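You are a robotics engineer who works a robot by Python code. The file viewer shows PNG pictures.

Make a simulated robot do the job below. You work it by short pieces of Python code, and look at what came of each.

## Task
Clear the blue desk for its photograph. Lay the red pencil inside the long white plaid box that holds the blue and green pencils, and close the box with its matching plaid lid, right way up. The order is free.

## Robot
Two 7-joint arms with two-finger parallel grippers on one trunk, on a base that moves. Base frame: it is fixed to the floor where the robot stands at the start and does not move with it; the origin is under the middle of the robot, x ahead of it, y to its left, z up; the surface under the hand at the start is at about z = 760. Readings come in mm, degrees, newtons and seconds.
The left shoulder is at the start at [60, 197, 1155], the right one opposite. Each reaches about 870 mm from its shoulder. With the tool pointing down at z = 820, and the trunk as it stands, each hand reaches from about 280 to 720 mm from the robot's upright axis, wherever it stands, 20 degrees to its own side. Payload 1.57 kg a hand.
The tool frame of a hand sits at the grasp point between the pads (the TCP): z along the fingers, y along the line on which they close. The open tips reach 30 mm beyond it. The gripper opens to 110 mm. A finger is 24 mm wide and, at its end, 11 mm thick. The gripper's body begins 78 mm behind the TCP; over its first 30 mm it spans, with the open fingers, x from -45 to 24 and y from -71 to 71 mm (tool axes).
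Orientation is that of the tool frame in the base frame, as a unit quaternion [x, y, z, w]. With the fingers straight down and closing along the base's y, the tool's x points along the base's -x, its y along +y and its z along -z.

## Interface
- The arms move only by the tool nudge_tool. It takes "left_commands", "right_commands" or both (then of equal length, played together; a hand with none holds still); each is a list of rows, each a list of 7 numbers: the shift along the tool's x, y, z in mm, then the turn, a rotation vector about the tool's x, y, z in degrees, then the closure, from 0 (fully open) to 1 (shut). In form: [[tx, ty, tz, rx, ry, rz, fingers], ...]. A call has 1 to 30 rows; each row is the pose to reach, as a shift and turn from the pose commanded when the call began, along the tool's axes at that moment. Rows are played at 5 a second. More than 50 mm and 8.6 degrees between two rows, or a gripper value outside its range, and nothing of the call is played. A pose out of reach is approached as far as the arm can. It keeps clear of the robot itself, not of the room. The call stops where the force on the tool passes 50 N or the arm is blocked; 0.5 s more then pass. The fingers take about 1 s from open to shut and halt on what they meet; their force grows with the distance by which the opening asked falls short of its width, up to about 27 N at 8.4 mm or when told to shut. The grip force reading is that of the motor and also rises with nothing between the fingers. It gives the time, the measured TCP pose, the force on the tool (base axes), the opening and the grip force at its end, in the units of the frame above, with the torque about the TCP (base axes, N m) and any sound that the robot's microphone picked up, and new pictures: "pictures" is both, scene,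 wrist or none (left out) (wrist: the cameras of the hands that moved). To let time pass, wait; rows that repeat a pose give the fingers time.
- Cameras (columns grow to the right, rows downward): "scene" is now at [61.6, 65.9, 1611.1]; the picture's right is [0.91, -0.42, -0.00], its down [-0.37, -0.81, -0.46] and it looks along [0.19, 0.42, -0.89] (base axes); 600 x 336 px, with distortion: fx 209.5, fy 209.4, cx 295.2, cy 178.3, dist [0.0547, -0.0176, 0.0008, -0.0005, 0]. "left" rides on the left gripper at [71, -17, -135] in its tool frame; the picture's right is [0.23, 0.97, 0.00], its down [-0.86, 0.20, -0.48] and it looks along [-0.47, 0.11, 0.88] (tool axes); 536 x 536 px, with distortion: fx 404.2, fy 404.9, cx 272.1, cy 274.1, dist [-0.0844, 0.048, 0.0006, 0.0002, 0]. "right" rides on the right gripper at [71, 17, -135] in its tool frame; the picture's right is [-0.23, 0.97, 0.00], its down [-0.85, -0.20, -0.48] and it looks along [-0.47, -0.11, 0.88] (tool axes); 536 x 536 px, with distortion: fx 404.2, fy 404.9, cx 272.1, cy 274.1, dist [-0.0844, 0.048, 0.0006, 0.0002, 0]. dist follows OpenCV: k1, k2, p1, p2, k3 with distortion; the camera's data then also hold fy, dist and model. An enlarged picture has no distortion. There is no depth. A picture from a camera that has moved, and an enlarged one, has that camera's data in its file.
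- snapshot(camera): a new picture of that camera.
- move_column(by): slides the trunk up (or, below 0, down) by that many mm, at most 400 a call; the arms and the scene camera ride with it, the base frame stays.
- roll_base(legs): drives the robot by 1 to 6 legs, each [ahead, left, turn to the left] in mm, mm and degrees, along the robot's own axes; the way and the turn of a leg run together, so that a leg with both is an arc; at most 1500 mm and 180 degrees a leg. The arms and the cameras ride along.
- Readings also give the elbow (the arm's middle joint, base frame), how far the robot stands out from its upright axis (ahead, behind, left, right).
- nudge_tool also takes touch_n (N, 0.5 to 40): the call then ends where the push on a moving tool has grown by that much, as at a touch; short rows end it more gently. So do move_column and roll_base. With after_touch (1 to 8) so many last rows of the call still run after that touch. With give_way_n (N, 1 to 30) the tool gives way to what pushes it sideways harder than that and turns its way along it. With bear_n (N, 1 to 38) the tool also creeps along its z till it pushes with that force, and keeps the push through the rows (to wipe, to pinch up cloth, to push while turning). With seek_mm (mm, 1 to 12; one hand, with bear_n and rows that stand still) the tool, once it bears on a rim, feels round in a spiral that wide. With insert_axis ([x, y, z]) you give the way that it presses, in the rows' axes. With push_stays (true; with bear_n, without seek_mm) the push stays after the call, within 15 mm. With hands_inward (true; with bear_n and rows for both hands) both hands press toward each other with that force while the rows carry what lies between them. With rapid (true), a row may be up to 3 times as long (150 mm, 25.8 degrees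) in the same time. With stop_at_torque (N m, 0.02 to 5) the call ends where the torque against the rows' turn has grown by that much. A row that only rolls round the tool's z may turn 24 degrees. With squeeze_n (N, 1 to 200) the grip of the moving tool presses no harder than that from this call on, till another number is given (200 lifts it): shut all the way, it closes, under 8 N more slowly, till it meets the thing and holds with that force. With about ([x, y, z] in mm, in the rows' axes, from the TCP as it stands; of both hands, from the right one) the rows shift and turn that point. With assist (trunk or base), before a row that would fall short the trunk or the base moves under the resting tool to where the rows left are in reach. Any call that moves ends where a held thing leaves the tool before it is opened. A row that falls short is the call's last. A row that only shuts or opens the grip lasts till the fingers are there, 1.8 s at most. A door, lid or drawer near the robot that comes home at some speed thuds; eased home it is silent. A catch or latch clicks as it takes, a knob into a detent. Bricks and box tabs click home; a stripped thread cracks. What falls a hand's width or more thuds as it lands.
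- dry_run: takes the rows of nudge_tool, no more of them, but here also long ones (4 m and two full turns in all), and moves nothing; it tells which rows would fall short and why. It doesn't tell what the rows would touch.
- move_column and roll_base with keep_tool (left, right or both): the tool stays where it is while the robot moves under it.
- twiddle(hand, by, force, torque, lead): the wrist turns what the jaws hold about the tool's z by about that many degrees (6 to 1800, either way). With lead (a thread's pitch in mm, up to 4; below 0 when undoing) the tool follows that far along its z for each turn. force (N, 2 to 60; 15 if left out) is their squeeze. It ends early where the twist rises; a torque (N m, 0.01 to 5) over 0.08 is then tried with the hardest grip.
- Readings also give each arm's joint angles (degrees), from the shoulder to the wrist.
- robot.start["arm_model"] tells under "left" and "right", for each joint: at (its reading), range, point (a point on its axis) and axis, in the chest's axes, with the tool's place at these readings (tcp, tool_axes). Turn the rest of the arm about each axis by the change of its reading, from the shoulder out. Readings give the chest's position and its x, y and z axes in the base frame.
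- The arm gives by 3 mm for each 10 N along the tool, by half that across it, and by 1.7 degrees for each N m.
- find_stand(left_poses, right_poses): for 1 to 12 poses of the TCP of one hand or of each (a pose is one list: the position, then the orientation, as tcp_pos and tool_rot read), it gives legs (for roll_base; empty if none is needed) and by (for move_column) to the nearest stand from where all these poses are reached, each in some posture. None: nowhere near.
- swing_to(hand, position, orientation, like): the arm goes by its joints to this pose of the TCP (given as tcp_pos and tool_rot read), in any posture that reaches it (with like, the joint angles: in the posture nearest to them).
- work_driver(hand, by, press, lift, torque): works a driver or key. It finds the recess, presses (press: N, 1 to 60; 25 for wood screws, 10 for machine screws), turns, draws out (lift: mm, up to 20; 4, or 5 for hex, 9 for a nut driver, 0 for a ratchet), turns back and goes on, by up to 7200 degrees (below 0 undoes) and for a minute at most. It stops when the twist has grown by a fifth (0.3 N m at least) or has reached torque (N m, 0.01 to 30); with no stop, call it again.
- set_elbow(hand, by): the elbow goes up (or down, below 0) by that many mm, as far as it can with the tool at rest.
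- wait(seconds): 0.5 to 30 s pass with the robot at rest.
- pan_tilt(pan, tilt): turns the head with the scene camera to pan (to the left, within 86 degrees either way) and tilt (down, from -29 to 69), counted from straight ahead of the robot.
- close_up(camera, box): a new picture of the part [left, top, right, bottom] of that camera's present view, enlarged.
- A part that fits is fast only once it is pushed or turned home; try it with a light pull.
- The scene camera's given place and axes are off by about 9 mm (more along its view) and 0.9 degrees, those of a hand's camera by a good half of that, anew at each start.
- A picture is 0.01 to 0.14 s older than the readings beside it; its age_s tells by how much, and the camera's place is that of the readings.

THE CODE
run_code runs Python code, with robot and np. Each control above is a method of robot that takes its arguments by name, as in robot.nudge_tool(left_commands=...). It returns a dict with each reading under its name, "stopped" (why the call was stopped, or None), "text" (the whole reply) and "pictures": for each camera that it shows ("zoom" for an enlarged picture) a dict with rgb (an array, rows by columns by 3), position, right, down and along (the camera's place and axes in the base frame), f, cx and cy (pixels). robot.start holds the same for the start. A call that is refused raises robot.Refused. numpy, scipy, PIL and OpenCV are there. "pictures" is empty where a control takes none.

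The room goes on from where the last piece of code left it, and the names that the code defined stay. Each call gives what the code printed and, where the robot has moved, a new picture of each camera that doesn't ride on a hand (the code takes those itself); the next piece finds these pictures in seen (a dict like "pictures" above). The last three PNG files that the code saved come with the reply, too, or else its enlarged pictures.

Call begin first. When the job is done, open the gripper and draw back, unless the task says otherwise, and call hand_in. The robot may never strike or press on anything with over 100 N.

Request:
begin()

```text
The code runs in /workdir/runs/start0.
clock: 0.0
left_tcp_pos: [359.5, 449.2, 1024.8]
left_tool_rot: [0.0, 1.0, 0.001, -0.001]
left_wrist_force: [0.2, -0.7, 0.7]
left_ft_torque: [0.01, 0.01, 0.04]
left_width: 109.9
left_finger_force: 0.1
left_joint angles: [40.5, 17.8, 0.3, 111.9, -0.1, 50.2, -40.1]
left_elbow: [159.0, 284.4, 1440.4]
right_tcp_pos: [379.0, 39.5, 1047.5]
right_tool_rot: [0.0, 1.0, -0.001, -0.001]
right_wrist_force: [0.0, 0.0, 0.3]
right_ft_torque: [-0.01, -0.01, 0.05]
right_width: 109.9
right_finger_force: 0.0
right_joint angles: [-20.4, 17.2, 18.7, 109.0, -6.7, 54.8, 42.2]
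right_elbow: [172.8, -142.0, 1443.8]
trunk travel left (down, up): [-650.0, 340.0]
robot x, y, heading: [-3.1, -1.9, -0.0]
stands out: [434.0, 315.0, 522.0, 300.0]
chest position: [2.1, 1.9, 1154.1]
chest axes: [[1.0, 0.0, -0.0016], [0.0, 1.0, -0.0016], [0.0016, 0.0016, 1.0]]
head pan, tilt: [65.4, 62.5]
at 0 s; pictures: scene
```

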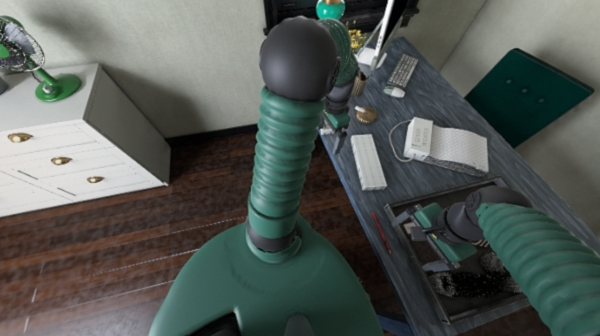

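```python
from PIL import Image
import numpy as np
def save(p,name,scale=1):
    im=Image.fromarray(p['rgb'].astype('uint8'))
    if scale!=1: im=im.resize((int(im.width*scale),int(im.height*scale)),Image.LANCZOS)
    im.save(name)
print(robot.start.keys())
print(robot.start['arm_model'])
r=robot.pan_tilt(pan=15,tilt=55)
print(r['text'])
p=r['pictures']['scene']; print({k:v for k,v in p.items() if k!='rgb'})
save(p,'scene.png',2)
for c in ['left','right']:
    r=robot.snapshot(camera=c); save(r['pictures'][c],c+'.png',1.5)
```

```text
dict_keys(['stopped', 'text', 'clock', 'left_tcp_pos', 'left_tool_rot', 'left_wrist_force', 'left_ft_torque', 'left_width', 'left_finger_force', 'left_joint angles', 'left_elbow', 'right_tcp_pos', 'right_tool_rot', 'right_wrist_force', 'right_ft_torque', 'right_width', 'right_finger_force', 'right_joint angles', 'right_elbow', 'trunk travel left (down, up)', 'robot x, y, heading', 'stands out', 'chest position', 'chest axes', 'head pan, tilt', 'pictures', 'arm_model'])
{'left': {'at': [40.47, 17.81, 0.33, 111.89, -0.14, 50.2, -40.07], 'range': [[-129.0, 129.0], [-18.0, 155.0], [-147.0, 147.0], [2.0, 147.0], [-164.0, 164.0], [-115.0, 115.0], [-172.0, 172.0]], 'point': [[58.3, 195.5, -98.6], [58.1, 195.3, 1.4], [79.6, 213.7, 90.2], [155.8, 278.3, 286.5], [231.4, 342.1, 250.8], [355.5, 446.5, 116.8], [355.7, 446.7, 46.8]], 'axis': [[-0.0016, -0.0016, 1.0], [-0.6491, 0.7607, 0.0002], [-0.2311, -0.197, -0.9528], [-0.6449, 0.7643, -0.0016], [-0.5898, -0.4964, 0.637], [-0.6437, 0.7653, 0.0003], [-0.0029, -0.0028, 1.0]], 'slides': [False, False, False, False, False, False, False], 'tcp': [356.2, 447.2, -126.2], 'tool_axes': [[-1.0, 0.0001, -0.0029], [0.0001, 1.0, 0.0028], [0.0029, 0.0028, -1.0]]}, 'right': {'at': [-20.4, 17.19, 18.71, 109.03, -6.67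, 54.78, 42.17], 'range': [[-129.0, 129.0], [-18.0, 155.0], [-147.0, 147.0], [2.0, 147.0], [-164.0, 164.0], [-115.0, 115.0], [-172.0, 172.0]], 'point': [[58.3, -198.9, -99.3], [58.1, -199.1, 0.7], [83.8, -189.6, 89.8], [169.8, -145.7, 287.8], [247.6, -80.7, 259.8], [375.3, 34.9, 139.0], [375.4, 35.1, 69.0]], 'axis': [[0.0016, 0.0016, -1.0], [-0.3485, 0.9373, 0.0009], [0.2754, 0.1014, 0.956], [-0.6175, 0.7808, 0.095], [0.6067, 0.5497, -0.5742], [-0.6715, 0.741, -0.0001], [0.0024, 0.0019, -1.0]], 'slides': [False, False, False, False, False, False, False], 'tcp': [375.8, 35.4, -104.0], 'tool_axes': [[-1.0, -0.0002, -0.0024], [-0.0002, 1.0, 0.0019], [0.0024, 0.0019, -1.0]]}}
clock: 1.6
left_tcp_pos: [359.3, 451.1, 1024.7]
left_tool_rot: [0.0, 1.0, 0.0, -0.001]
left_wrist_force: [1.2, 0.1, -0.5]
left_ft_torque: [-0.03, 0.05, -0.01]
left_width: 109.9
left_finger_force: 0.1
left_joint angles: [40.6, 17.9, 0.3, 111.8, -0.1, 50.4, -40.2]
left_elbow: [159.0, 284.4, 1440.4]
right_tcp_pos: [378.9, 39.3, 1047.7]
right_tool_rot: [0.0, 1.0, -0.001, -0.001]
right_wrist_force: [-0.4, 0.7, 0.0]
right_ft_torque: [-0.02, 0.0, 0.01]
right_width: 109.9
right_finger_force: 0.0
right_joint angles: [-20.4, 17.2, 18.7, 109.0, -6.7, 54.9, 42.2]
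right_elbow: [172.8, -142.0, 1443.8]
trunk travel left (down, up): [-650.0, 340.0]
robot x, y, heading: [-3.1, -1.9, -0.0]
stands out: [434.0, 315.0, 522.0, 300.0]
chest position: [2.1, 1.8, 1154.1]
chest axes: [[1.0, 0.0, -0.0017], [0.0, 1.0, -0.0016], [0.0017, 0.0016, 1.0]]
head pan, tilt: [15.0, 55.1]
{'position': array([ 109.3,   23.2, 1620.8]), 'right': array([ 0.2596, -0.9657,  0.0011]), 'down': array([-0.7927, -0.2137, -0.571 ]), 'along': array([ 0.5517,  0.1473, -0.821 ]), 'f': 209.5, 'cx': 295.2, 'cy': 178.3, 'fy': 209.4, 'dist': array([ 0.0547, -0.0176,  0.0008, -0.0005,  0.    ]), 'model': 'radial', 'age_s': 0.135}
at 2 s; pictures: scene, scene.png, left.png, right.png
```

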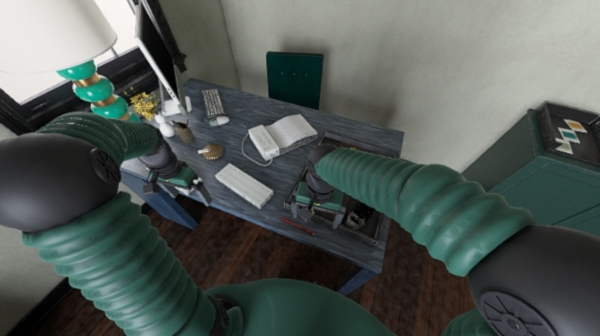

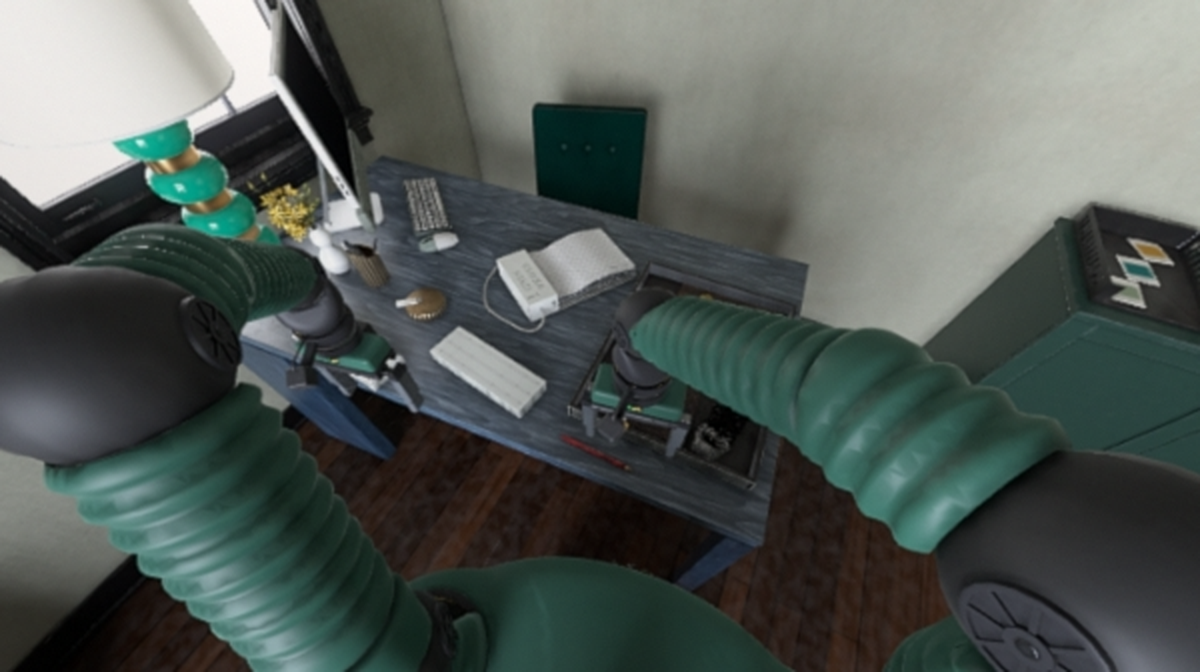

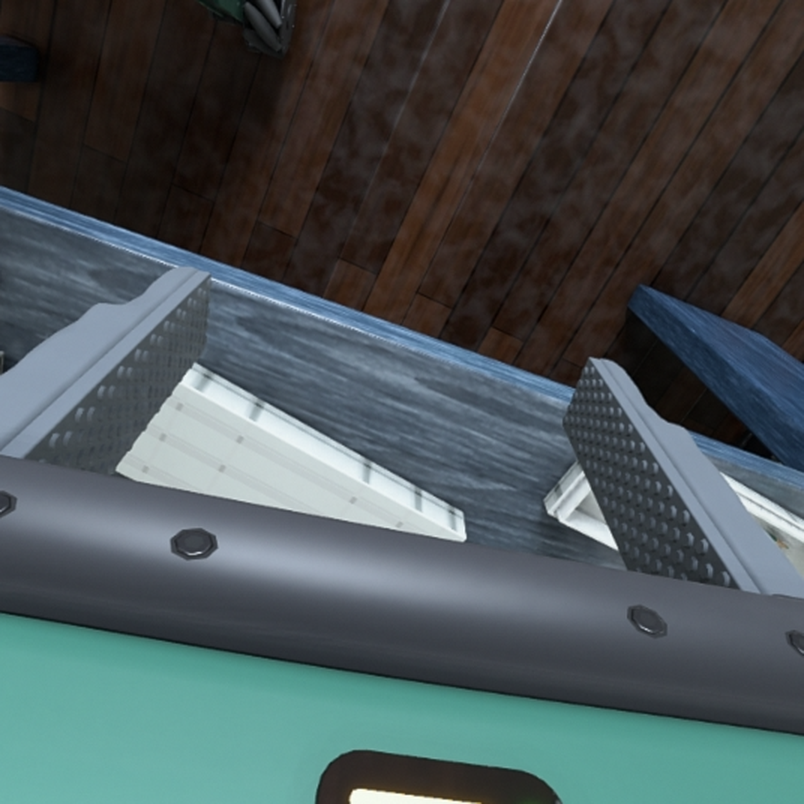

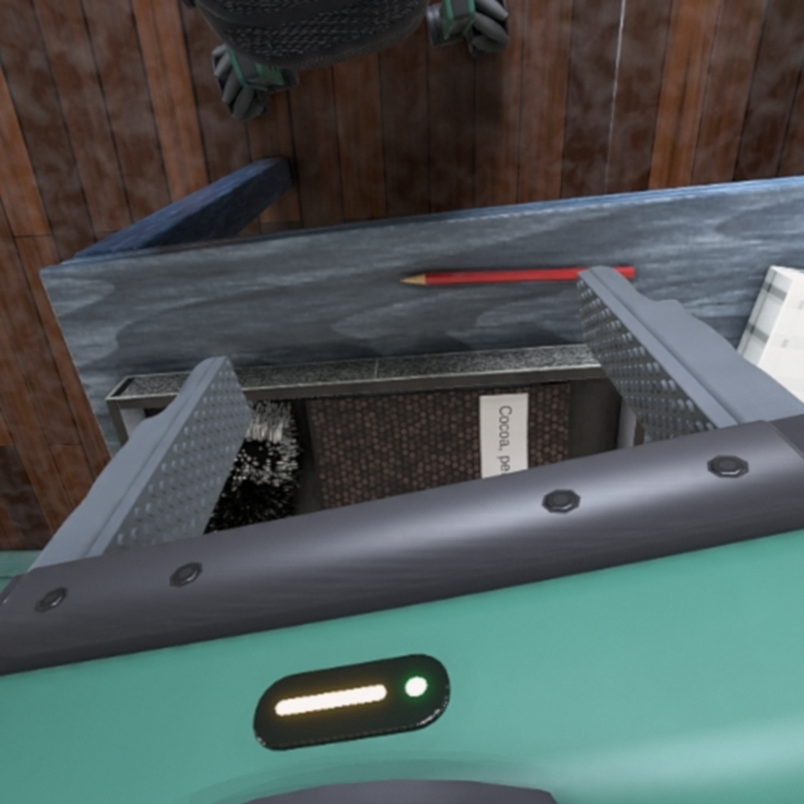

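```python
import cv2
from scipy.spatial.transform import Rotation as Rot
def ray(p,u,v):
    K=np.array([[p['f'],0,p['cx']],[0,p.get('fy',p['f']),p['cy']],[0,0,1.]])
    d=p.get('dist',None)
    if d is None: x=(u-p['cx'])/p['f']; y=(v-p['cy'])/p.get('fy',p['f'])
    else:
        x,y=cv2.undistortPointsIter(np.array([[[u,v]]],float),K,np.array(d,float),None,None,(3,50,1e-9))[0,0]
    r=x*np.array(p['right'])+y*np.array(p['down'])+np.array(p['along'])
    return np.array(p['position'],float),r/np.linalg.norm(r)
def onz(p,u,v,z):
    o,r=ray(p,u,v); return o+r*(z-o[2])/r[2]
def proj(p,X):
    X=np.atleast_2d(np.array(X,float))-np.array(p['position'])
    c=np.stack([X@np.array(p['right']),X@np.array(p['down']),X@np.array(p['along'])],1)
    K=np.array([[p['f'],0,p['cx']],[0,p.get('fy',p['f']),p['cy']],[0,0,1.]])
    d=p.get('dist',None); d=np.zeros(5) if d is None else np.array(d,float)
    return cv2.projectPoints(c,np.zeros(3),np.zeros(3),K,d)[0][:,0]
def tri(obs):
    A=np.zeros((3,3));b=np.zeros(3)
    rs=[ray(*o) for o in obs]
    for o,r in rs:
        M=np.eye(3)-np.outer(r,r);A+=M;b+=M@o
    X=np.linalg.solve(A,b)
    return X,[float(np.linalg.norm(np.cross(X-o,r))) for o,r in rs]
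r=robot.close_up(camera='scene',box=[100,60,300,230]); z1=r['pictures']['zoom']; save(z1,'z1.png'); print(z1['rgb'].shape,{k:v for k,v in z1.items() if k!='rgb'})
r=robot.close_up(camera='scene',box=[250,110,420,280]); z2=r['pictures']['zoom']; save(z2,'z2.png')
for n,uv in dict(p1=(281,218),p2=(316,234),l1=(215,176),l2=(230,163),l3=(273,191),l4=(260,207)).items(): print(n,onz(p,*uv,760))
```

```text
(332, 600, 3) {'position': array([ 109.3,   23.2, 1620.8]), 'right': array([ 0.2596, -0.9657,  0.0011]), 'down': array([-0.7927, -0.2137, -0.571 ]), 'along': array([ 0.5517,  0.1473, -0.821 ]), 'f': 413.5, 'cx': 481.3, 'cy': 230.2, 'age_s': 0.135}
p1 [465.34957772 182.71918423 760.        ]
p2 [434.76048306  18.99290419 760.        ]
l1 [597.02346364 568.50736595 760.        ]
l2 [693.27919671 532.83699659 760.        ]
l3 [588.3371566 261.1845894 760.       ]
l4 [492.13588207 291.11656472 760.        ]
at 2 s; pictures: z1.png, z2.png
```

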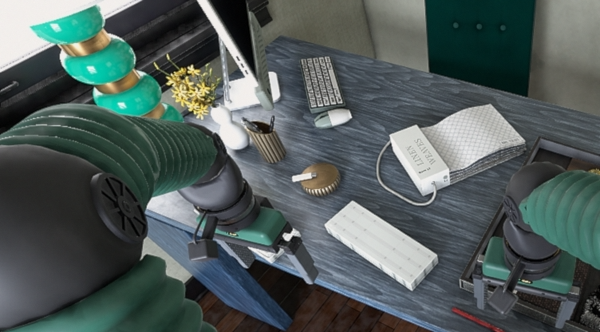

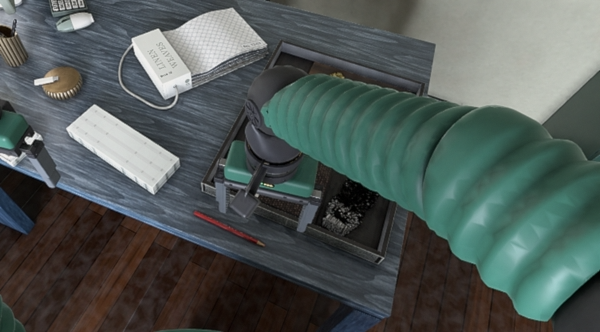

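```python
ps=p
for n,uv in dict(lamp=(135,125),vase=(168,135),cup=(188,141),tape=(213,154),mon=(178,107),deskFL=(122,165),deskFR=(381,273),deskBR=(403,132),deskBL=(191,79),box=(190,193)).items(): print(n,onz(ps,*uv,760).round())
pl=robot.snapshot(camera='left')['pictures']['left']
for n,uv in dict(boxc=(545/1.5,502/1.5),boxc2=(578/1.5,463/1.5),boxc3=(800/1.5,515/1.5),lid1=(196/1.5,365/1.5),lid2=(464/1.5,510/1.5),lid3=(118/1.5,470/1.5),edge1=(0,200/1.5),edge2=(570/1.5,400/1.5)).items(): print(n,onz(pl,*uv,760).round(),onz(pl,*uv,790).round())
pr=robot.snapshot(camera='right')['pictures']['right']
for n,uv in dict(tip=(401/1.5,281/1.5),end=(635/1.5,273/1.5),e1=(42/1.5,270/1.5),e2=(800/1.5,185/1.5)).items(): print(n,onz(pr,*uv,760).round())
print(tri([(pr,401/1.5,281/1.5),(z2,265,245)]),tri([(pr,635/1.5,273/1.5),(z2,194,213)]),tri([(pr,42/1.5,270/1.5),(z2,391,317)]))
```

```text
lamp [ 812. 1186.  760.]
vase [790. 957. 760.]
cup [778. 825. 760.]
tape [727. 647. 760.]
mon [1030. 1045.  760.]
deskFL [ 539. 1048.  760.]
deskFR [ 353. -246.  760.]
deskBR [1169. -343.  760.]
deskBL [1338. 1133.  760.]
box [478. 634. 760.]
boxc [557. 611. 760.] [537. 598. 790.]
boxc2 [515. 624. 760.] [498. 610. 790.]
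boxc3 [522. 831. 760.] [504. 801. 790.]
lid1 [498. 323. 760.] [482. 331. 790.]
lid2 [580. 548. 760.] [558. 540. 790.]
lid3 [607. 266. 760.] [583. 278. 790.]
edge1 [408. 188. 760.] [399. 206. 790.]
edge2 [463. 598. 760.] [450. 586. 790.]
tip [428.  20. 760.]
end [459. 184. 760.]
e1 [ 359. -231.  760.]
e2 [422. 299. 760.]
(array([427.79183688,  18.22762569, 765.60372984]), [2.492167962917965, 2.492167962918004]) (array([457.30063824, 182.44518297, 768.50680649]), [1.6218222727500042, 1.6218222727502323]) (array([ 365.31089821, -261.80756586,  716.75108037]), [1.6966667241104962, 1.696666724110507])
at 2 s; pictures: none, as the robot has not moved
```

```python
S={}
def upd(r):
    for k,v in r.items():
        if k not in('pictures','text'): S[k]=v
    return r
upd(robot.wait(seconds=0.5))
def pose(h): return np.array(S[h+'_tcp_pos'],float),Rot.from_quat(S[h+'_tool_rot'])
R0=Rot.from_quat([0,1,0,0])
def down(yaw=0,pitch=0,roll=0):
    # yaw about base z; pitch about tool y; roll about tool x
    return Rot.from_euler('z',yaw,degrees=True)*R0*Rot.from_euler('y',pitch,degrees=True)*Rot.from_euler('x',roll,degrees=True)
G={'left':0.,'right':0.}
def rows_to(h,P,R=None,g=None,step=30,astep=6,hold=0):
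    p0,r0=pose(h)
    if R is None: R=r0
    if g is None: g=G[h]
    d=r0.inv().apply(np.array(P,float)-p0); rv=(r0.inv()*R).as_rotvec(degrees=True)
    n=int(max(1,np.ceil(np.linalg.norm(d)/step),np.ceil(np.linalg.norm(rv)/astep)))
    rows=[[*(d*(i/n)),*(rv*(i/n)),g] for i in range(1,n+1)]
    rows+= [rows[-1]]*hold
    return [[float(x) for x in r] for r in rows]
def brief(h):
    p0,r0=pose(h)
    e=(r0*R0.inv()).as_euler('ZYX',degrees=True)
    print(h,'pos',p0.round(1),'ypr',e.round(1),'F',S[h+'_wrist_force'],'T',S[h+'_ft_torque'],'w',S[h+'_width'],'gf',S[h+'_finger_force'],'stopped',S.get('stopped'),'t',S['clock'])
def goto(h,P,R=None,g=None,step=30,astep=6,hold=0,**kw):
    rows=rows_to(h,P,R,g,step,astep,hold)
    assert len(rows)<=30,len(rows)
    r=upd(robot.nudge_tool(**{h+'_commands':rows},**kw))
    if g is not None: G[h]=g
    brief(h)
    extra=[l for l in r['text'].split('\n') if not any(l.startswith(k) for k in ['clock','left_','right_','trunk','robot x','stands','chest','head'])]
    if extra: print('  >>',extra)
    return r
def snap(c,name=None,scale=1.5):
    p=robot.snapshot(camera=c)['pictures'][c]
    if name: save(p,name,scale)
    return p
def dry(h,P,R=None):
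    r=robot.dry_run(**{h+'_commands':rows_to(h,P,R)}); print(r['text'])
dry('left',[470,700,1025],down(0))
goto('left',[470,700,1025],down(0))
L1=snap('left','left.png')
```

```text
left hand would fall short: row 9, 10 (row 9: the arm is stretched; short by 7.0 mm and 0.0 degrees; no clear posture reaches the last pose from here; it does with the base 71.0 mm ahead and 71.0 to the left; it does with the tool turned by [30.0, 0.0, 0.0] degrees about the base axes; with assist the robot looks for a place from which the rows are in reach)
left pos [ 456.6  669.7 1024.3] ypr [0.  0.1 0. ] F [0.1, -0.7, 0.2] T [0.01, -0.02, -0.02] w 109.9 gf 0.1 stopped None t 4.6
  >> ['left hand out of reach, approached as far as the arm can: row 9 (row 9: the arm is stretched; short by 7.0 mm and 0.0 degrees)', "left joints allow a turn about the tool's z of: [120.0, -220.0]"]
at 5 s; pictures: scene, left.png
```

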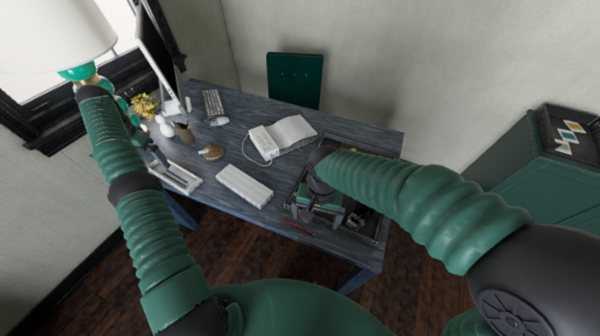

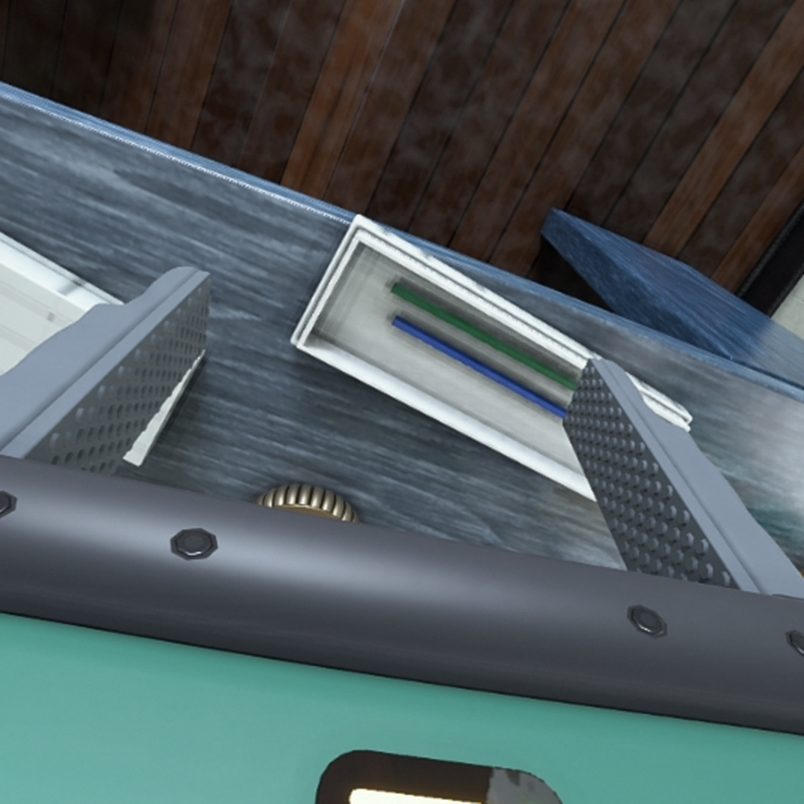

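```python
r=robot.close_up(camera='left',box=[180,130,330,280]); zb1=r['pictures']['zoom']; save(zb1,'z1.png',1.5)
r=robot.close_up(camera='left',box=[330,200,480,350]); zb2=r['pictures']['zoom']; save(zb2,'z2.png',1.5)
r=robot.close_up(camera='scene',box=[130,140,280,224]); zs=r['pictures']['zoom']; save(zs,'z3.png',2)
```

```text
at 5 s; pictures: z1.png, z2.png, z3.png
```

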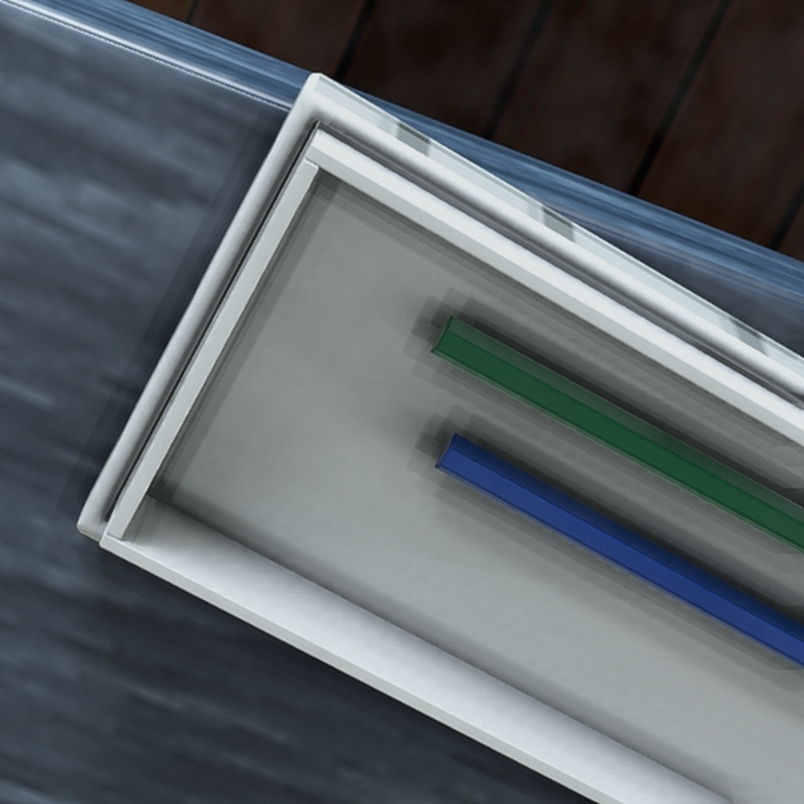

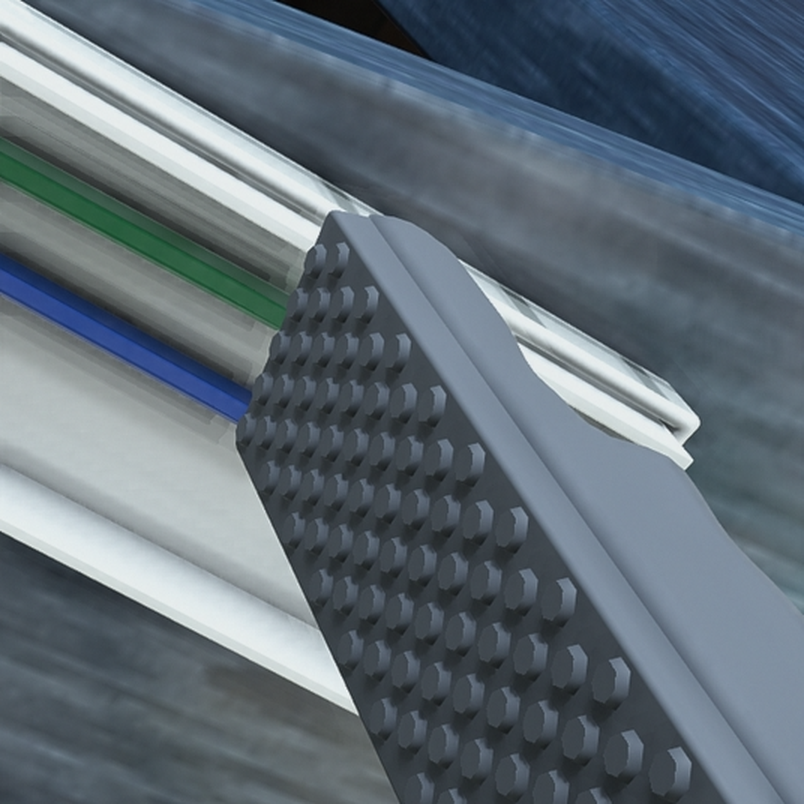

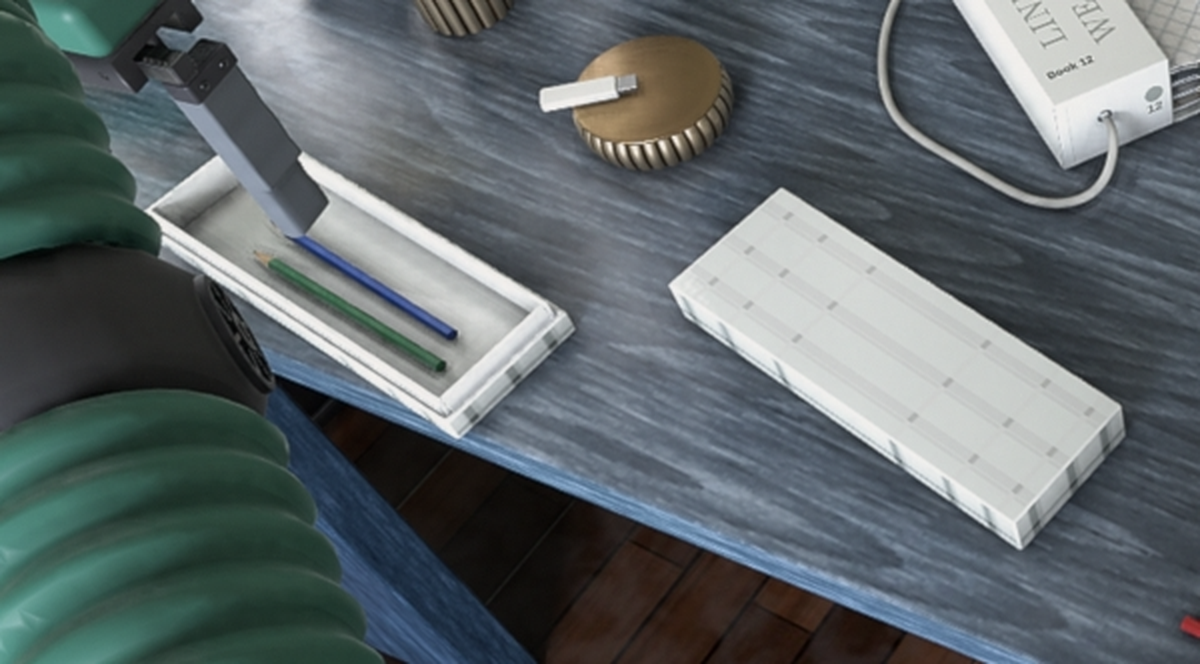

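```python
goto('left',[380,520,1025],down(0))
dry('right',[443,80,930],down(79.6))
goto('right',[443,80,930],down(79.6),g=0.5)
Ra=snap('right','right.png')
```

```text
left pos [ 377.4  515.5 1027.1] ypr [-0.  -0.5  0.1] F [-0.5, -0.8, -0.4] T [-0.03, 0.02, 0.02] w 109.9 gf 0.1 stopped None t 7.4
  >> ["left joints allow a turn about the tool's z of: [170.0, -260.0]"]
every row is in reach
right pos [442.1  80.2 931.1] ypr [79.8 -0.3  0. ] F [0.2, 0.8, 0.2] T [-0.02, -0.02, 0.01] w 55.3 gf 0.1 stopped None t 10.8
  >> ["right joints allow a turn about the tool's z of: [80.0, -170.0]"]
at 11 s; pictures: scene, right.png
```

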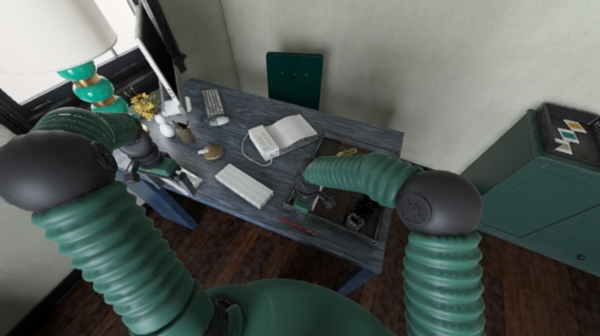

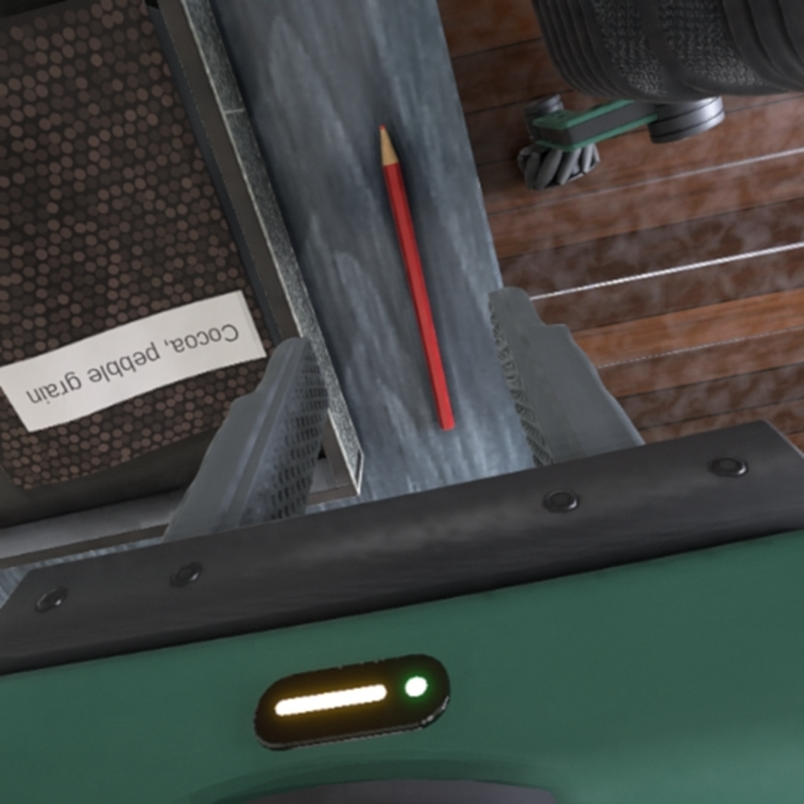

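```python
print(tri([(pr,401/1.5,281/1.5),(Ra,382/1.5,125/1.5)]),tri([(pr,635/1.5,273/1.5),(Ra,447/1.5,429/1.5)]))
print(onz(Ra,382/1.5,125/1.5,764),onz(Ra,447/1.5,429/1.5,764))
goto('right',[443,100,850],down(79.6),g=0.65)
Rb=snap('right','right.png')
```

```text
(array([430.67617707,  20.87136216, 752.86148251]), [2.005321042730307, 2.0053210427303085]) (array([462.61647259, 187.37967779, 754.13409454]), [2.0091484555503882, 2.009148455550485])
[430.95608945  22.24458858 764.        ] [462.60477586 183.29836643 764.        ]
right pos [443.4  99.8 851.6] ypr [79.3  0.2 -0.1] F [-0.1, 0.1, -0.7] T [0.03, -0.02, 0.01] w 38.5 gf 0.1 stopped None t 12.7
  >> ["right joints allow a turn about the tool's z of: [50.0, -170.0]"]
at 13 s; pictures: scene, right.png
```

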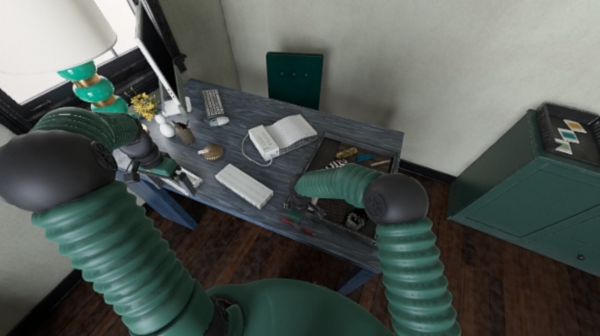

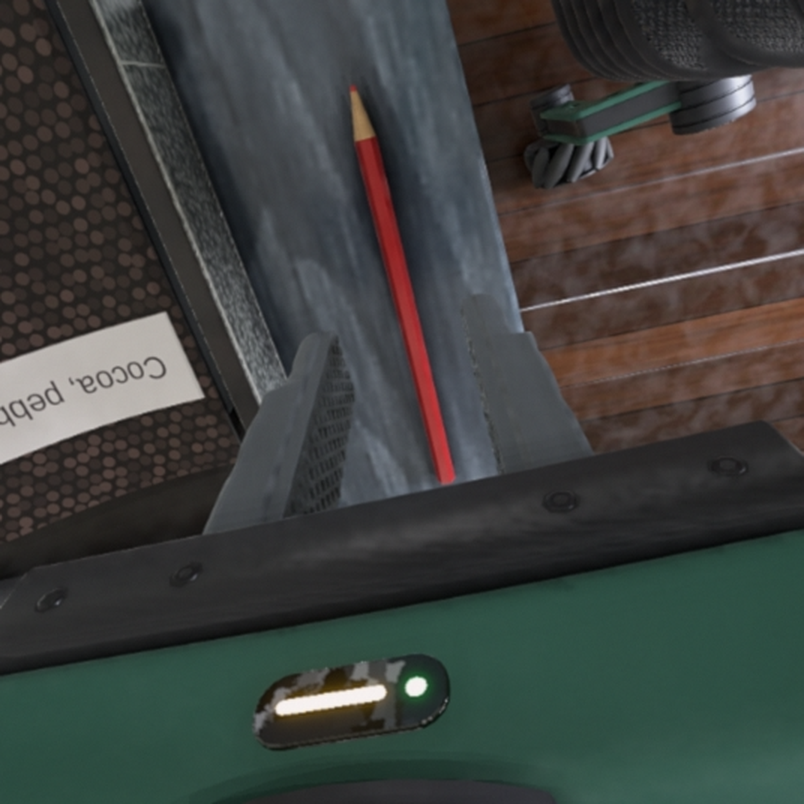

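```python
print(tri([(Rb,353/1.5,86/1.5),(Ra,382/1.5,125/1.5),(pr,401/1.5,281/1.5)]),tri([(Rb,446/1.5,483/1.5),(Ra,447/1.5,429/1.5),(pr,635/1.5,273/1.5)]))
a,b=onz(Rb,353/1.5,86/1.5,763),onz(Rb,446/1.5,483/1.5,765);print(a,b,(a+b)/2,np.degrees(np.arctan2(*(b-a)[:2])))
# finger tips in the picture vs. model
p0,r0=pose('right')
for t in [(12,19.25,30),(12,-19.25,30),(-12,-19.25,30)]: print(t,proj(Rb,p0+r0.apply(t))*1.5)
```

```text
(array([430.72840454,  21.59118753, 752.24640179]), [1.4633531150845522, 1.4169917039295803, 2.668425623942646]) (array([462.68947304, 187.26489834, 754.70552197]), [0.4776479999162982, 1.7744413696189247, 2.2472667543065494])
[429.84182498  23.47965112 763.        ] [460.90300415 180.65726018 765.        ] [445.37241457 102.06845565 764.        ] 11.178662282470047
(12, 19.25, 30) [[464.47033129 316.02094395]]
(12, -19.25, 30) [[334.09152299 344.56287258]]
(-12, -19.25, 30) [[355.95512573 415.10194781]]
at 13 s; pictures: none, as the robot has not moved
```

```python
goto('right',[445.5,106,805],down(79),g=0.72)
goto('right',[445.5,106,772],down(79),step=3,touch_n=3)
Rc=snap('right','right.png')
```

```text
right pos [445.2 104.3 803.9] ypr [79.3  0.   0. ] F [-0.1, 0.0, -0.3] T [0.0, -0.03, 0.0] w 30.2 gf 0.1 stopped None t 13.5
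  >> ["right joints allow a turn about the tool's z of: [40.0, -170.0]"]
right pos [446.2 104.9 790. ] ypr [79.3  0.   0. ] F [0.8, 0.0, 2.5] T [-0.07, 0.04, 0.05] w 30.6 gf 0.0 stopped stopped in row 7 (right hand): the force on the tool changed by as much as was asked; the commanded pose now lies on the row's line, as far along as the tool got t 15.3
  >> ["right joints allow a turn about the tool's z of: [30.0, -170.0]", "stopped in row 7 (right hand): the force on the tool changed by as much as was asked; the commanded pose now lies on the row's line, as far along as the tool got"]
at 15 s; pictures: scene, right.png
```

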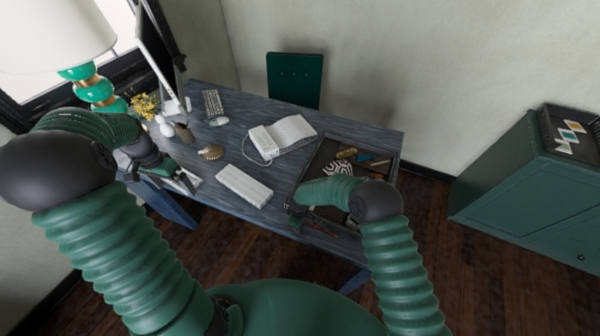

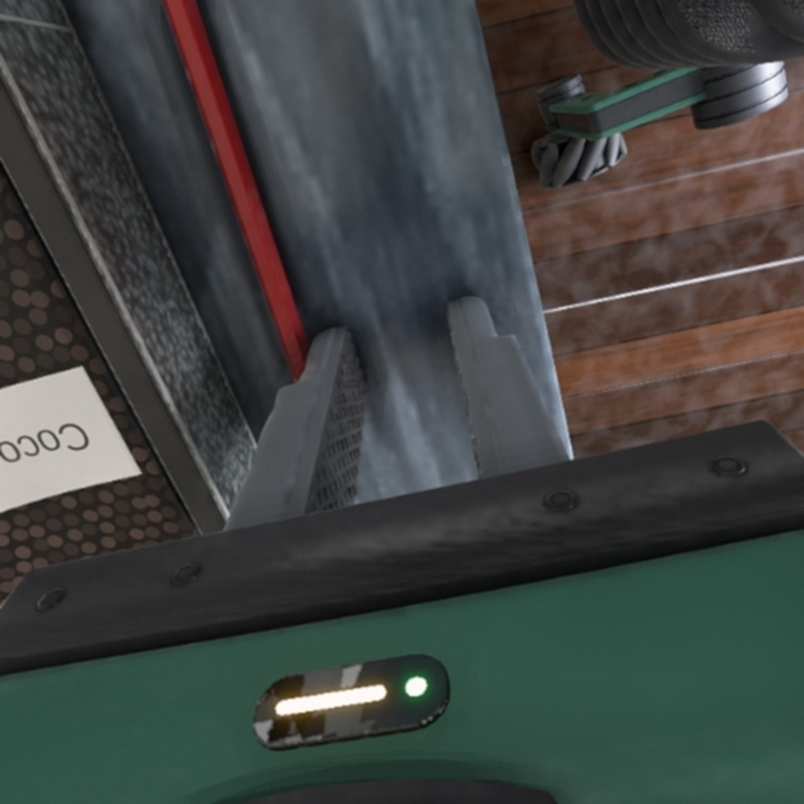

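```python
for nm,P_,pts in [('Rb',Rb,[(410,310),(520,335),(446,5),(270,380),(130,63)]),('Rc',Rc,[(183,5),(298,370),(545,335),(476,5),(255,440),(30,20)])]:
    for uv in pts: print(nm,uv,onz(P_,uv[0]/1.5,uv[1]/1.5,762).round(1))
print({k:v for k,v in Rb.items() if k!='rgb'});print({k:v for k,v in Rc.items() if k!='rgb'})
print(S)
goto('right',[446.2,105,850],down(79.3),step=10)
Rd=snap('right','right.png')
```

```text
Rb (410, 310) [443.9 102.3 762. ]
Rb (520, 335) [408.3 129.  762. ]
Rb (446, 5) [393.   14.5 762. ]
Rb (270, 380) [508.4 106.5 762. ]
Rb (130, 63) [493.8 -13.1 762. ]
Rc (183, 5) [ 4.557e+02 -4.000e-01  7.620e+02]
Rc (298, 370) [475.3  91.1 762. ]
Rc (545, 335) [405.6 110.  762. ]
Rc (476, 5) [394.7  27.  762. ]
Rc (255, 440) [499.3 106.7 762. ]
Rc (30, 20) [489.7 -12.6 762. ]
{'position': array([413.3,  32.3, 985.5]), 'right': array([-0.9153,  0.4029, -0.0023]), 'down': array([0.3536, 0.8059, 0.4748]), 'along': array([ 0.1932,  0.4337, -0.88  ]), 'f': 404.2, 'cx': 272.1, 'cy': 274.1, 'fy': 404.9, 'dist': array([-0.0844,  0.048 ,  0.0006,  0.0002,  0.    ]), 'model': 'radial', 'age_s': 0.128}
{'position': array([415.7,  36.6, 923.6]), 'right': array([-9.144e-01,  4.047e-01, -6.000e-04]), 'down': array([0.3555, 0.8038, 0.477 ]), 'along': array([ 0.1935,  0.436 , -0.8789]), 'f': 404.2, 'cx': 272.1, 'cy': 274.1, 'fy': 404.9, 'dist': array([-0.0844,  0.048 ,  0.0006,  0.0002,  0.    ]), 'model': 'radial', 'age_s': 0.13}
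{'stopped': "stopped in row 7 (right hand): the force on the tool changed by as much as was asked; the commanded pose now lies on the row's line, as far along as the tool got", 'clock': 15.3, 'left_tcp_pos': [377.2, 515.8, 1026.8], 'left_tool_rot': [0.0, 1.0, 0.0, 0.004], 'left_wrist_force': [-0.8, -0.3, -0.7], 'left_mean force': [0.1, -0.2, -0.56], 'left_ft_torque': [-0.01, 0.01, -0.03], 'left_width': 109.9, 'left_finger_force': 0.0, 'left_joint angles': [46.3, 26.6, 1.2, 97.9, -0.4, 55.0, -45.0], 'left_elbow': [176.5, 319.4, 1420.1], 'right_tcp_pos': [446.2, 104.9, 790.0], 'right_tool_rot': [-0.638, 0.77, 0.0, 0.0], 'right_wrist_force': [0.8, 0.0, 2.5], 'right_mean force': [-0.04, 0.12, -0.12], 'right_ft_torque': [-0.07, 0.04, 0.05], 'right_width': 30.6, 'right_finger_force': 0.0, 'right_joint angles': [-23.4, 63.7, 21.1, 85.9, -32.8, 36.4, -18.9], 'right_elbow': [323.7, -67.9, 1264.7], 'trunk travel left (down, up)': [-652.0, 338.0], 'robot x, y, heading': [-3.1, -1.9, -0.0], 'stands out': [505.0, 315.0, 588.0, 300.0], 'chest position': [2.2, 1.8, 1156.5], 'chest axes': [[1.0, 0.0, -0.0019], [0.0, 1.0, -0.0021], [0.0019, 0.0021, 1.0]], 'head pan, tilt': [15.0, 55.1], 'left hand out of reach, approached as far as the arm can': 'row 9 (row 9: the arm is stretched; short by 7.0 mm and 0.0 degrees)', "left joints allow a turn about the tool's z of": [170.0, -260.0], "right joints allow a turn about the tool's z of": [30.0, -170.0], 'stopped in row 7 (right hand)': "the force on the tool changed by as much as was asked; the commanded pose now lies on the row's line, as far along as the tool got"}
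right pos [445.5 105.3 849.6] ypr [78.7  0.1 -0.1] F [-0.6, 0.7, -0.4] T [0.01, 0.0, 0.0] w 30.5 gf 0.0 stopped None t 17.1
  >> ["right joints allow a turn about the tool's z of: [40.0, -170.0]"]
at 17 s; pictures: scene, right.png
```

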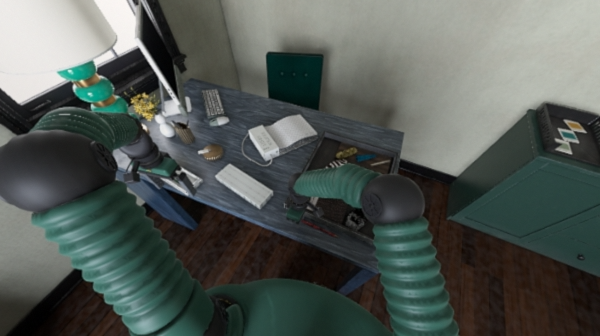

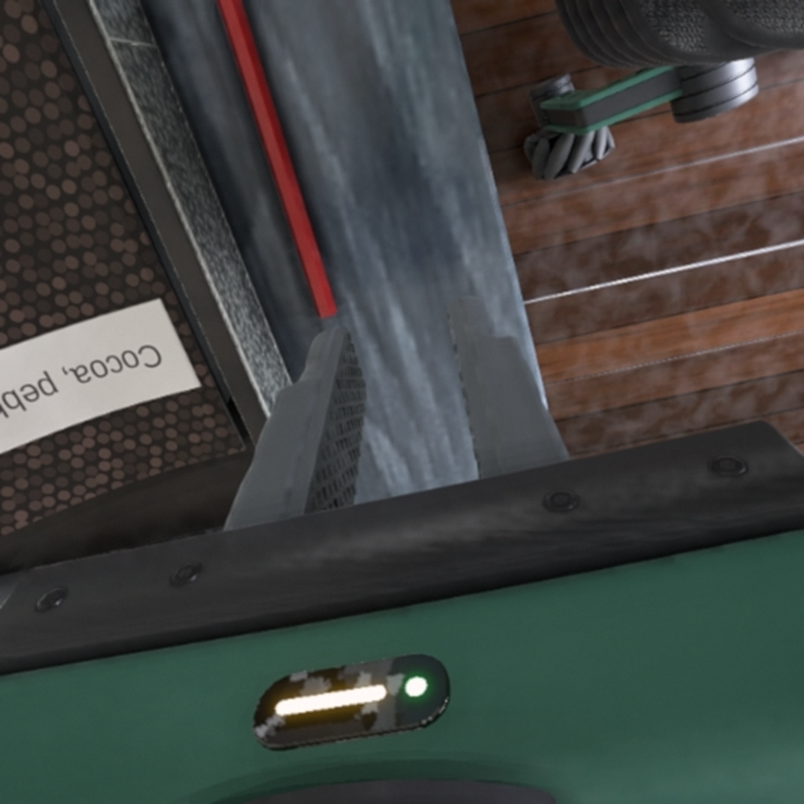

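```python
print(onz(Rd,326/1.5,317/1.5,764),onz(Rd,231/1.5,3/1.5,764))
goto('right',[458,10,870],down(79),g=0.7,step=20)
Re=snap('right','right.png')
r=robot.close_up(camera='scene',box=[250,170,400,254]); save(r['pictures']['zoom'],'z3.png',2)
```

```text
[476.41464766  96.90275992 764.        ] [455.2830706  -7.1096238 764.       ]
right pos [458.9   9.9 871.4] ypr [79.3  0.   0. ] F [0.4, -0.2, 0.0] T [0.01, 0.02, 0.01] w 33.7 gf 0.0 stopped None t 18.5
  >> ["right joints allow a turn about the tool's z of: [110.0, -170.0]"]
at 18 s; pictures: scene, right.png, z3.png
```

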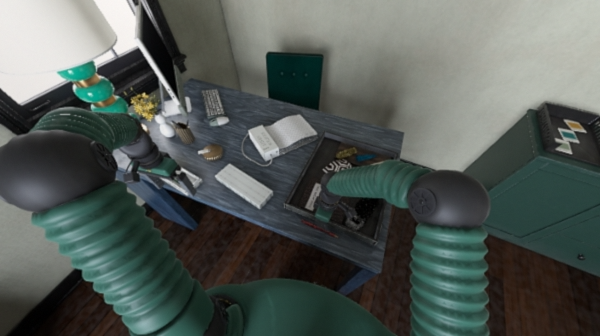

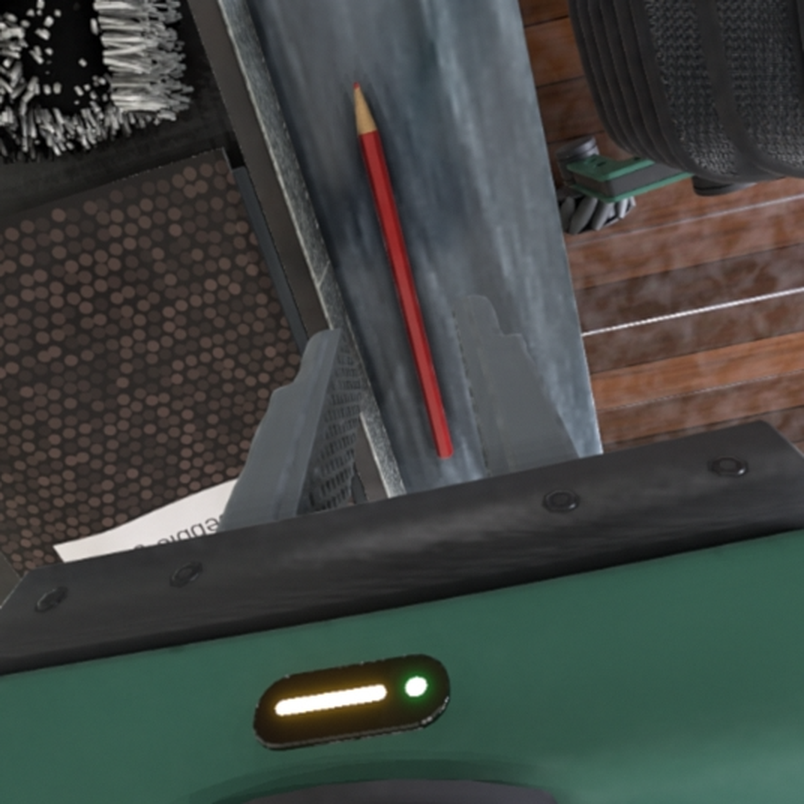

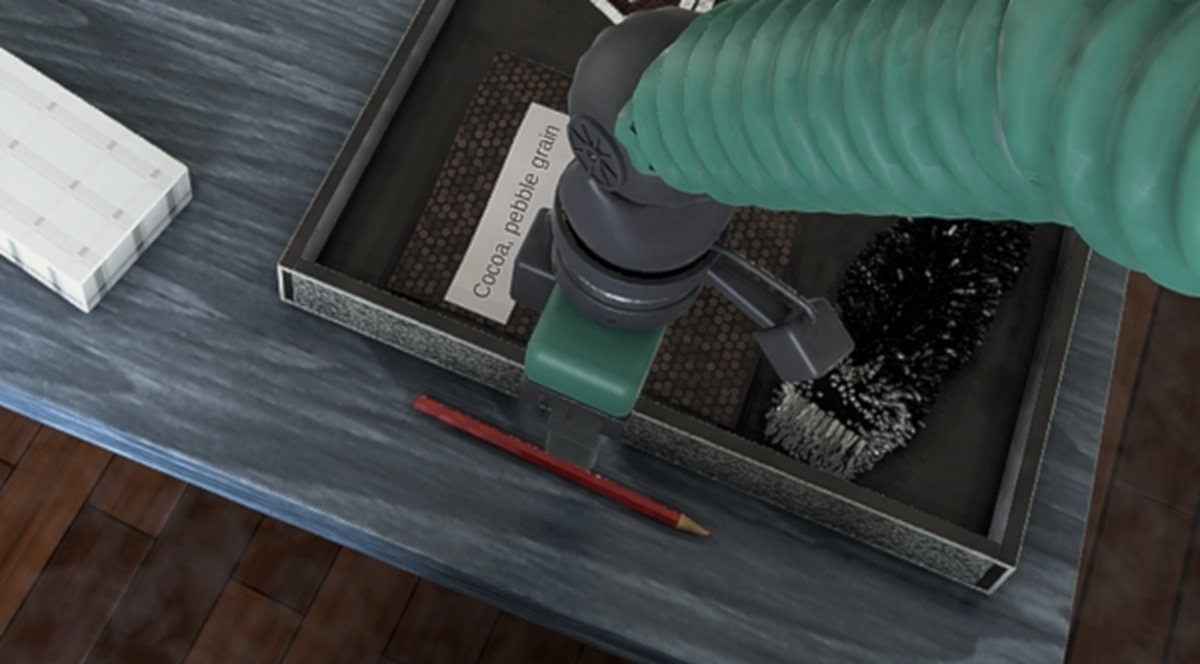

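```python
z3=r['pictures']['zoom']
a,b=onz(Re,357/1.5,83/1.5,763),onz(Re,445/1.5,458/1.5,765);print(a,b,(a+b)/2,np.degrees(np.arctan2(*(b-a)[:2])))
dirp=(b-a)/np.linalg.norm(b-a); nrm=np.array([dirp[1],-dirp[0],0]); mid=(a+b)/2
for uv in [(248,3),(331,262),(403,490)]:
    X=onz(Re,uv[0]/1.5,uv[1]/1.5,760); print('tray foot',X.round(1),(X-mid)@nrm)
print('seam top',tri([(Re,318/1.5,285/1.5),(Rd,112/1.5,40/1.5),(Ra,225/1.5,112/1.5)]))
print('seam foot',tri([(Re,331/1.5,262/1.5),(Rd,150/1.5,45/1.5),(Ra,245/1.5,110/1.5)]))
print('tray corner top/foot', onz(z3,278/2,268/2,800),onz(z3,281/2,298/2,760))
r=robot.close_up(camera='right',box=[130,130,400,400]); save(r['pictures']['zoom'],'z1.png',1.5)
# finger profile: points on the near (x=+12) face
p0,r0=pose('right')
def on_tool_x(P_,u,v,x=12):
    o,d=ray(P_,u,v); o=r0.inv().apply(o-p0); d=r0.inv().apply(d); return o+d*(x-o[0])/d[0]
for uv in [(457,300),(490,297),(501,334),(521,334),(577,455),(488,472),(336,329),(312,335),(295,383),(273,390),(219,527),(300,512)]: print(uv,on_tool_x(Re,uv[0]/1.5,uv[1]/1.5).round(1))
```

```text
[444.94629855 -65.46422037 763.        ] [475.72973332  92.65313843 765.        ] [460.33801593  13.59445903 764.        ] 11.016945506567726
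tray foot [ 468.6 -103.4  760. ] 30.415022492655282
tray foot [483.4 -10.7 760. ] 27.328992709558808
tray foot [502.8 104.8 760. ] 24.236392949338832
seam top (array([487.30262094,  -9.75770007, 785.46471328]), [1.095641306329866, 0.1815346111015876, 0.9470370922158443])
seam foot (array([486.0227406 ,  -9.58975952, 757.20066389]), [1.9863497412041475, 1.0647417053219372, 1.097642616530491])
tray corner top/foot [518.23570397 182.78769021 800.        ] [519.97506271 183.31240496 760.        ]
(457, 300) [12.  18.2 41.5]
(490, 297) [12.  27.8 37.7]
(501, 334) [12.  26.9  8.7]
(521, 334) [12.  31.6  6.1]
(577, 455) [ 12.   31.8 -48.7]
(488, 472) [ 12.   16.7 -48.6]
(336, 329) [ 12.  -19.2  39.6]
(312, 335) [ 12.  -26.8  39.1]
(295, 383) [ 12.  -26.5   5.8]
(273, 390) [ 12.  -32.2   4.4]
(219, 527) [ 12.  -31.4 -49.8]
(300, 512) [ 12.  -16.3 -49.8]
at 18 s; pictures: z1.png
```

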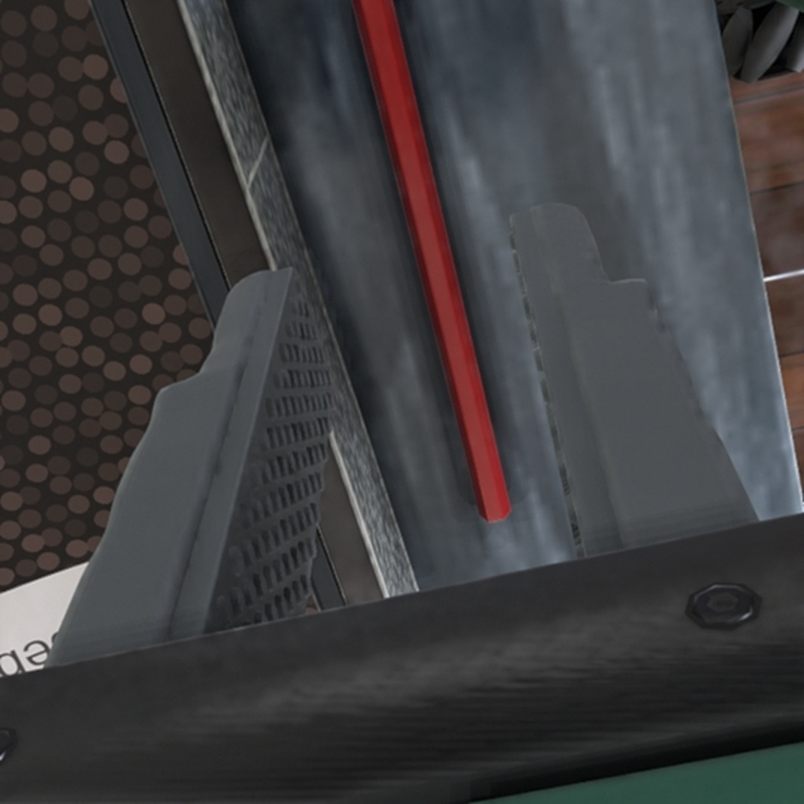

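```python
goto('right',[458.2,19,835],down(79),g=0.8,step=12,hold=1)
goto('right',[458.2,19,806],down(79),step=5,touch_n=3)
Rf=snap('right','right.png')
```

```text
right pos [458.3  19.6 833.5] ypr [79.3  0.1  0.2] F [-0.1, 0.5, 0.1] T [0.01, 0.04, -0.05] w 22.5 gf 0.0 stopped None t 19.8
  >> ["right joints allow a turn about the tool's z of: [100.0, -170.0]"]
right pos [457.5  19.  806.5] ypr [78.9 -0.  -0.2] F [0.1, -0.1, 1.0] T [0.02, -0.02, 0.01] w 22.5 gf 0.2 stopped None t 21.4
  >> ["right joints allow a turn about the tool's z of: [90.0, -170.0]"]
at 21 s; pictures: scene, right.png
```

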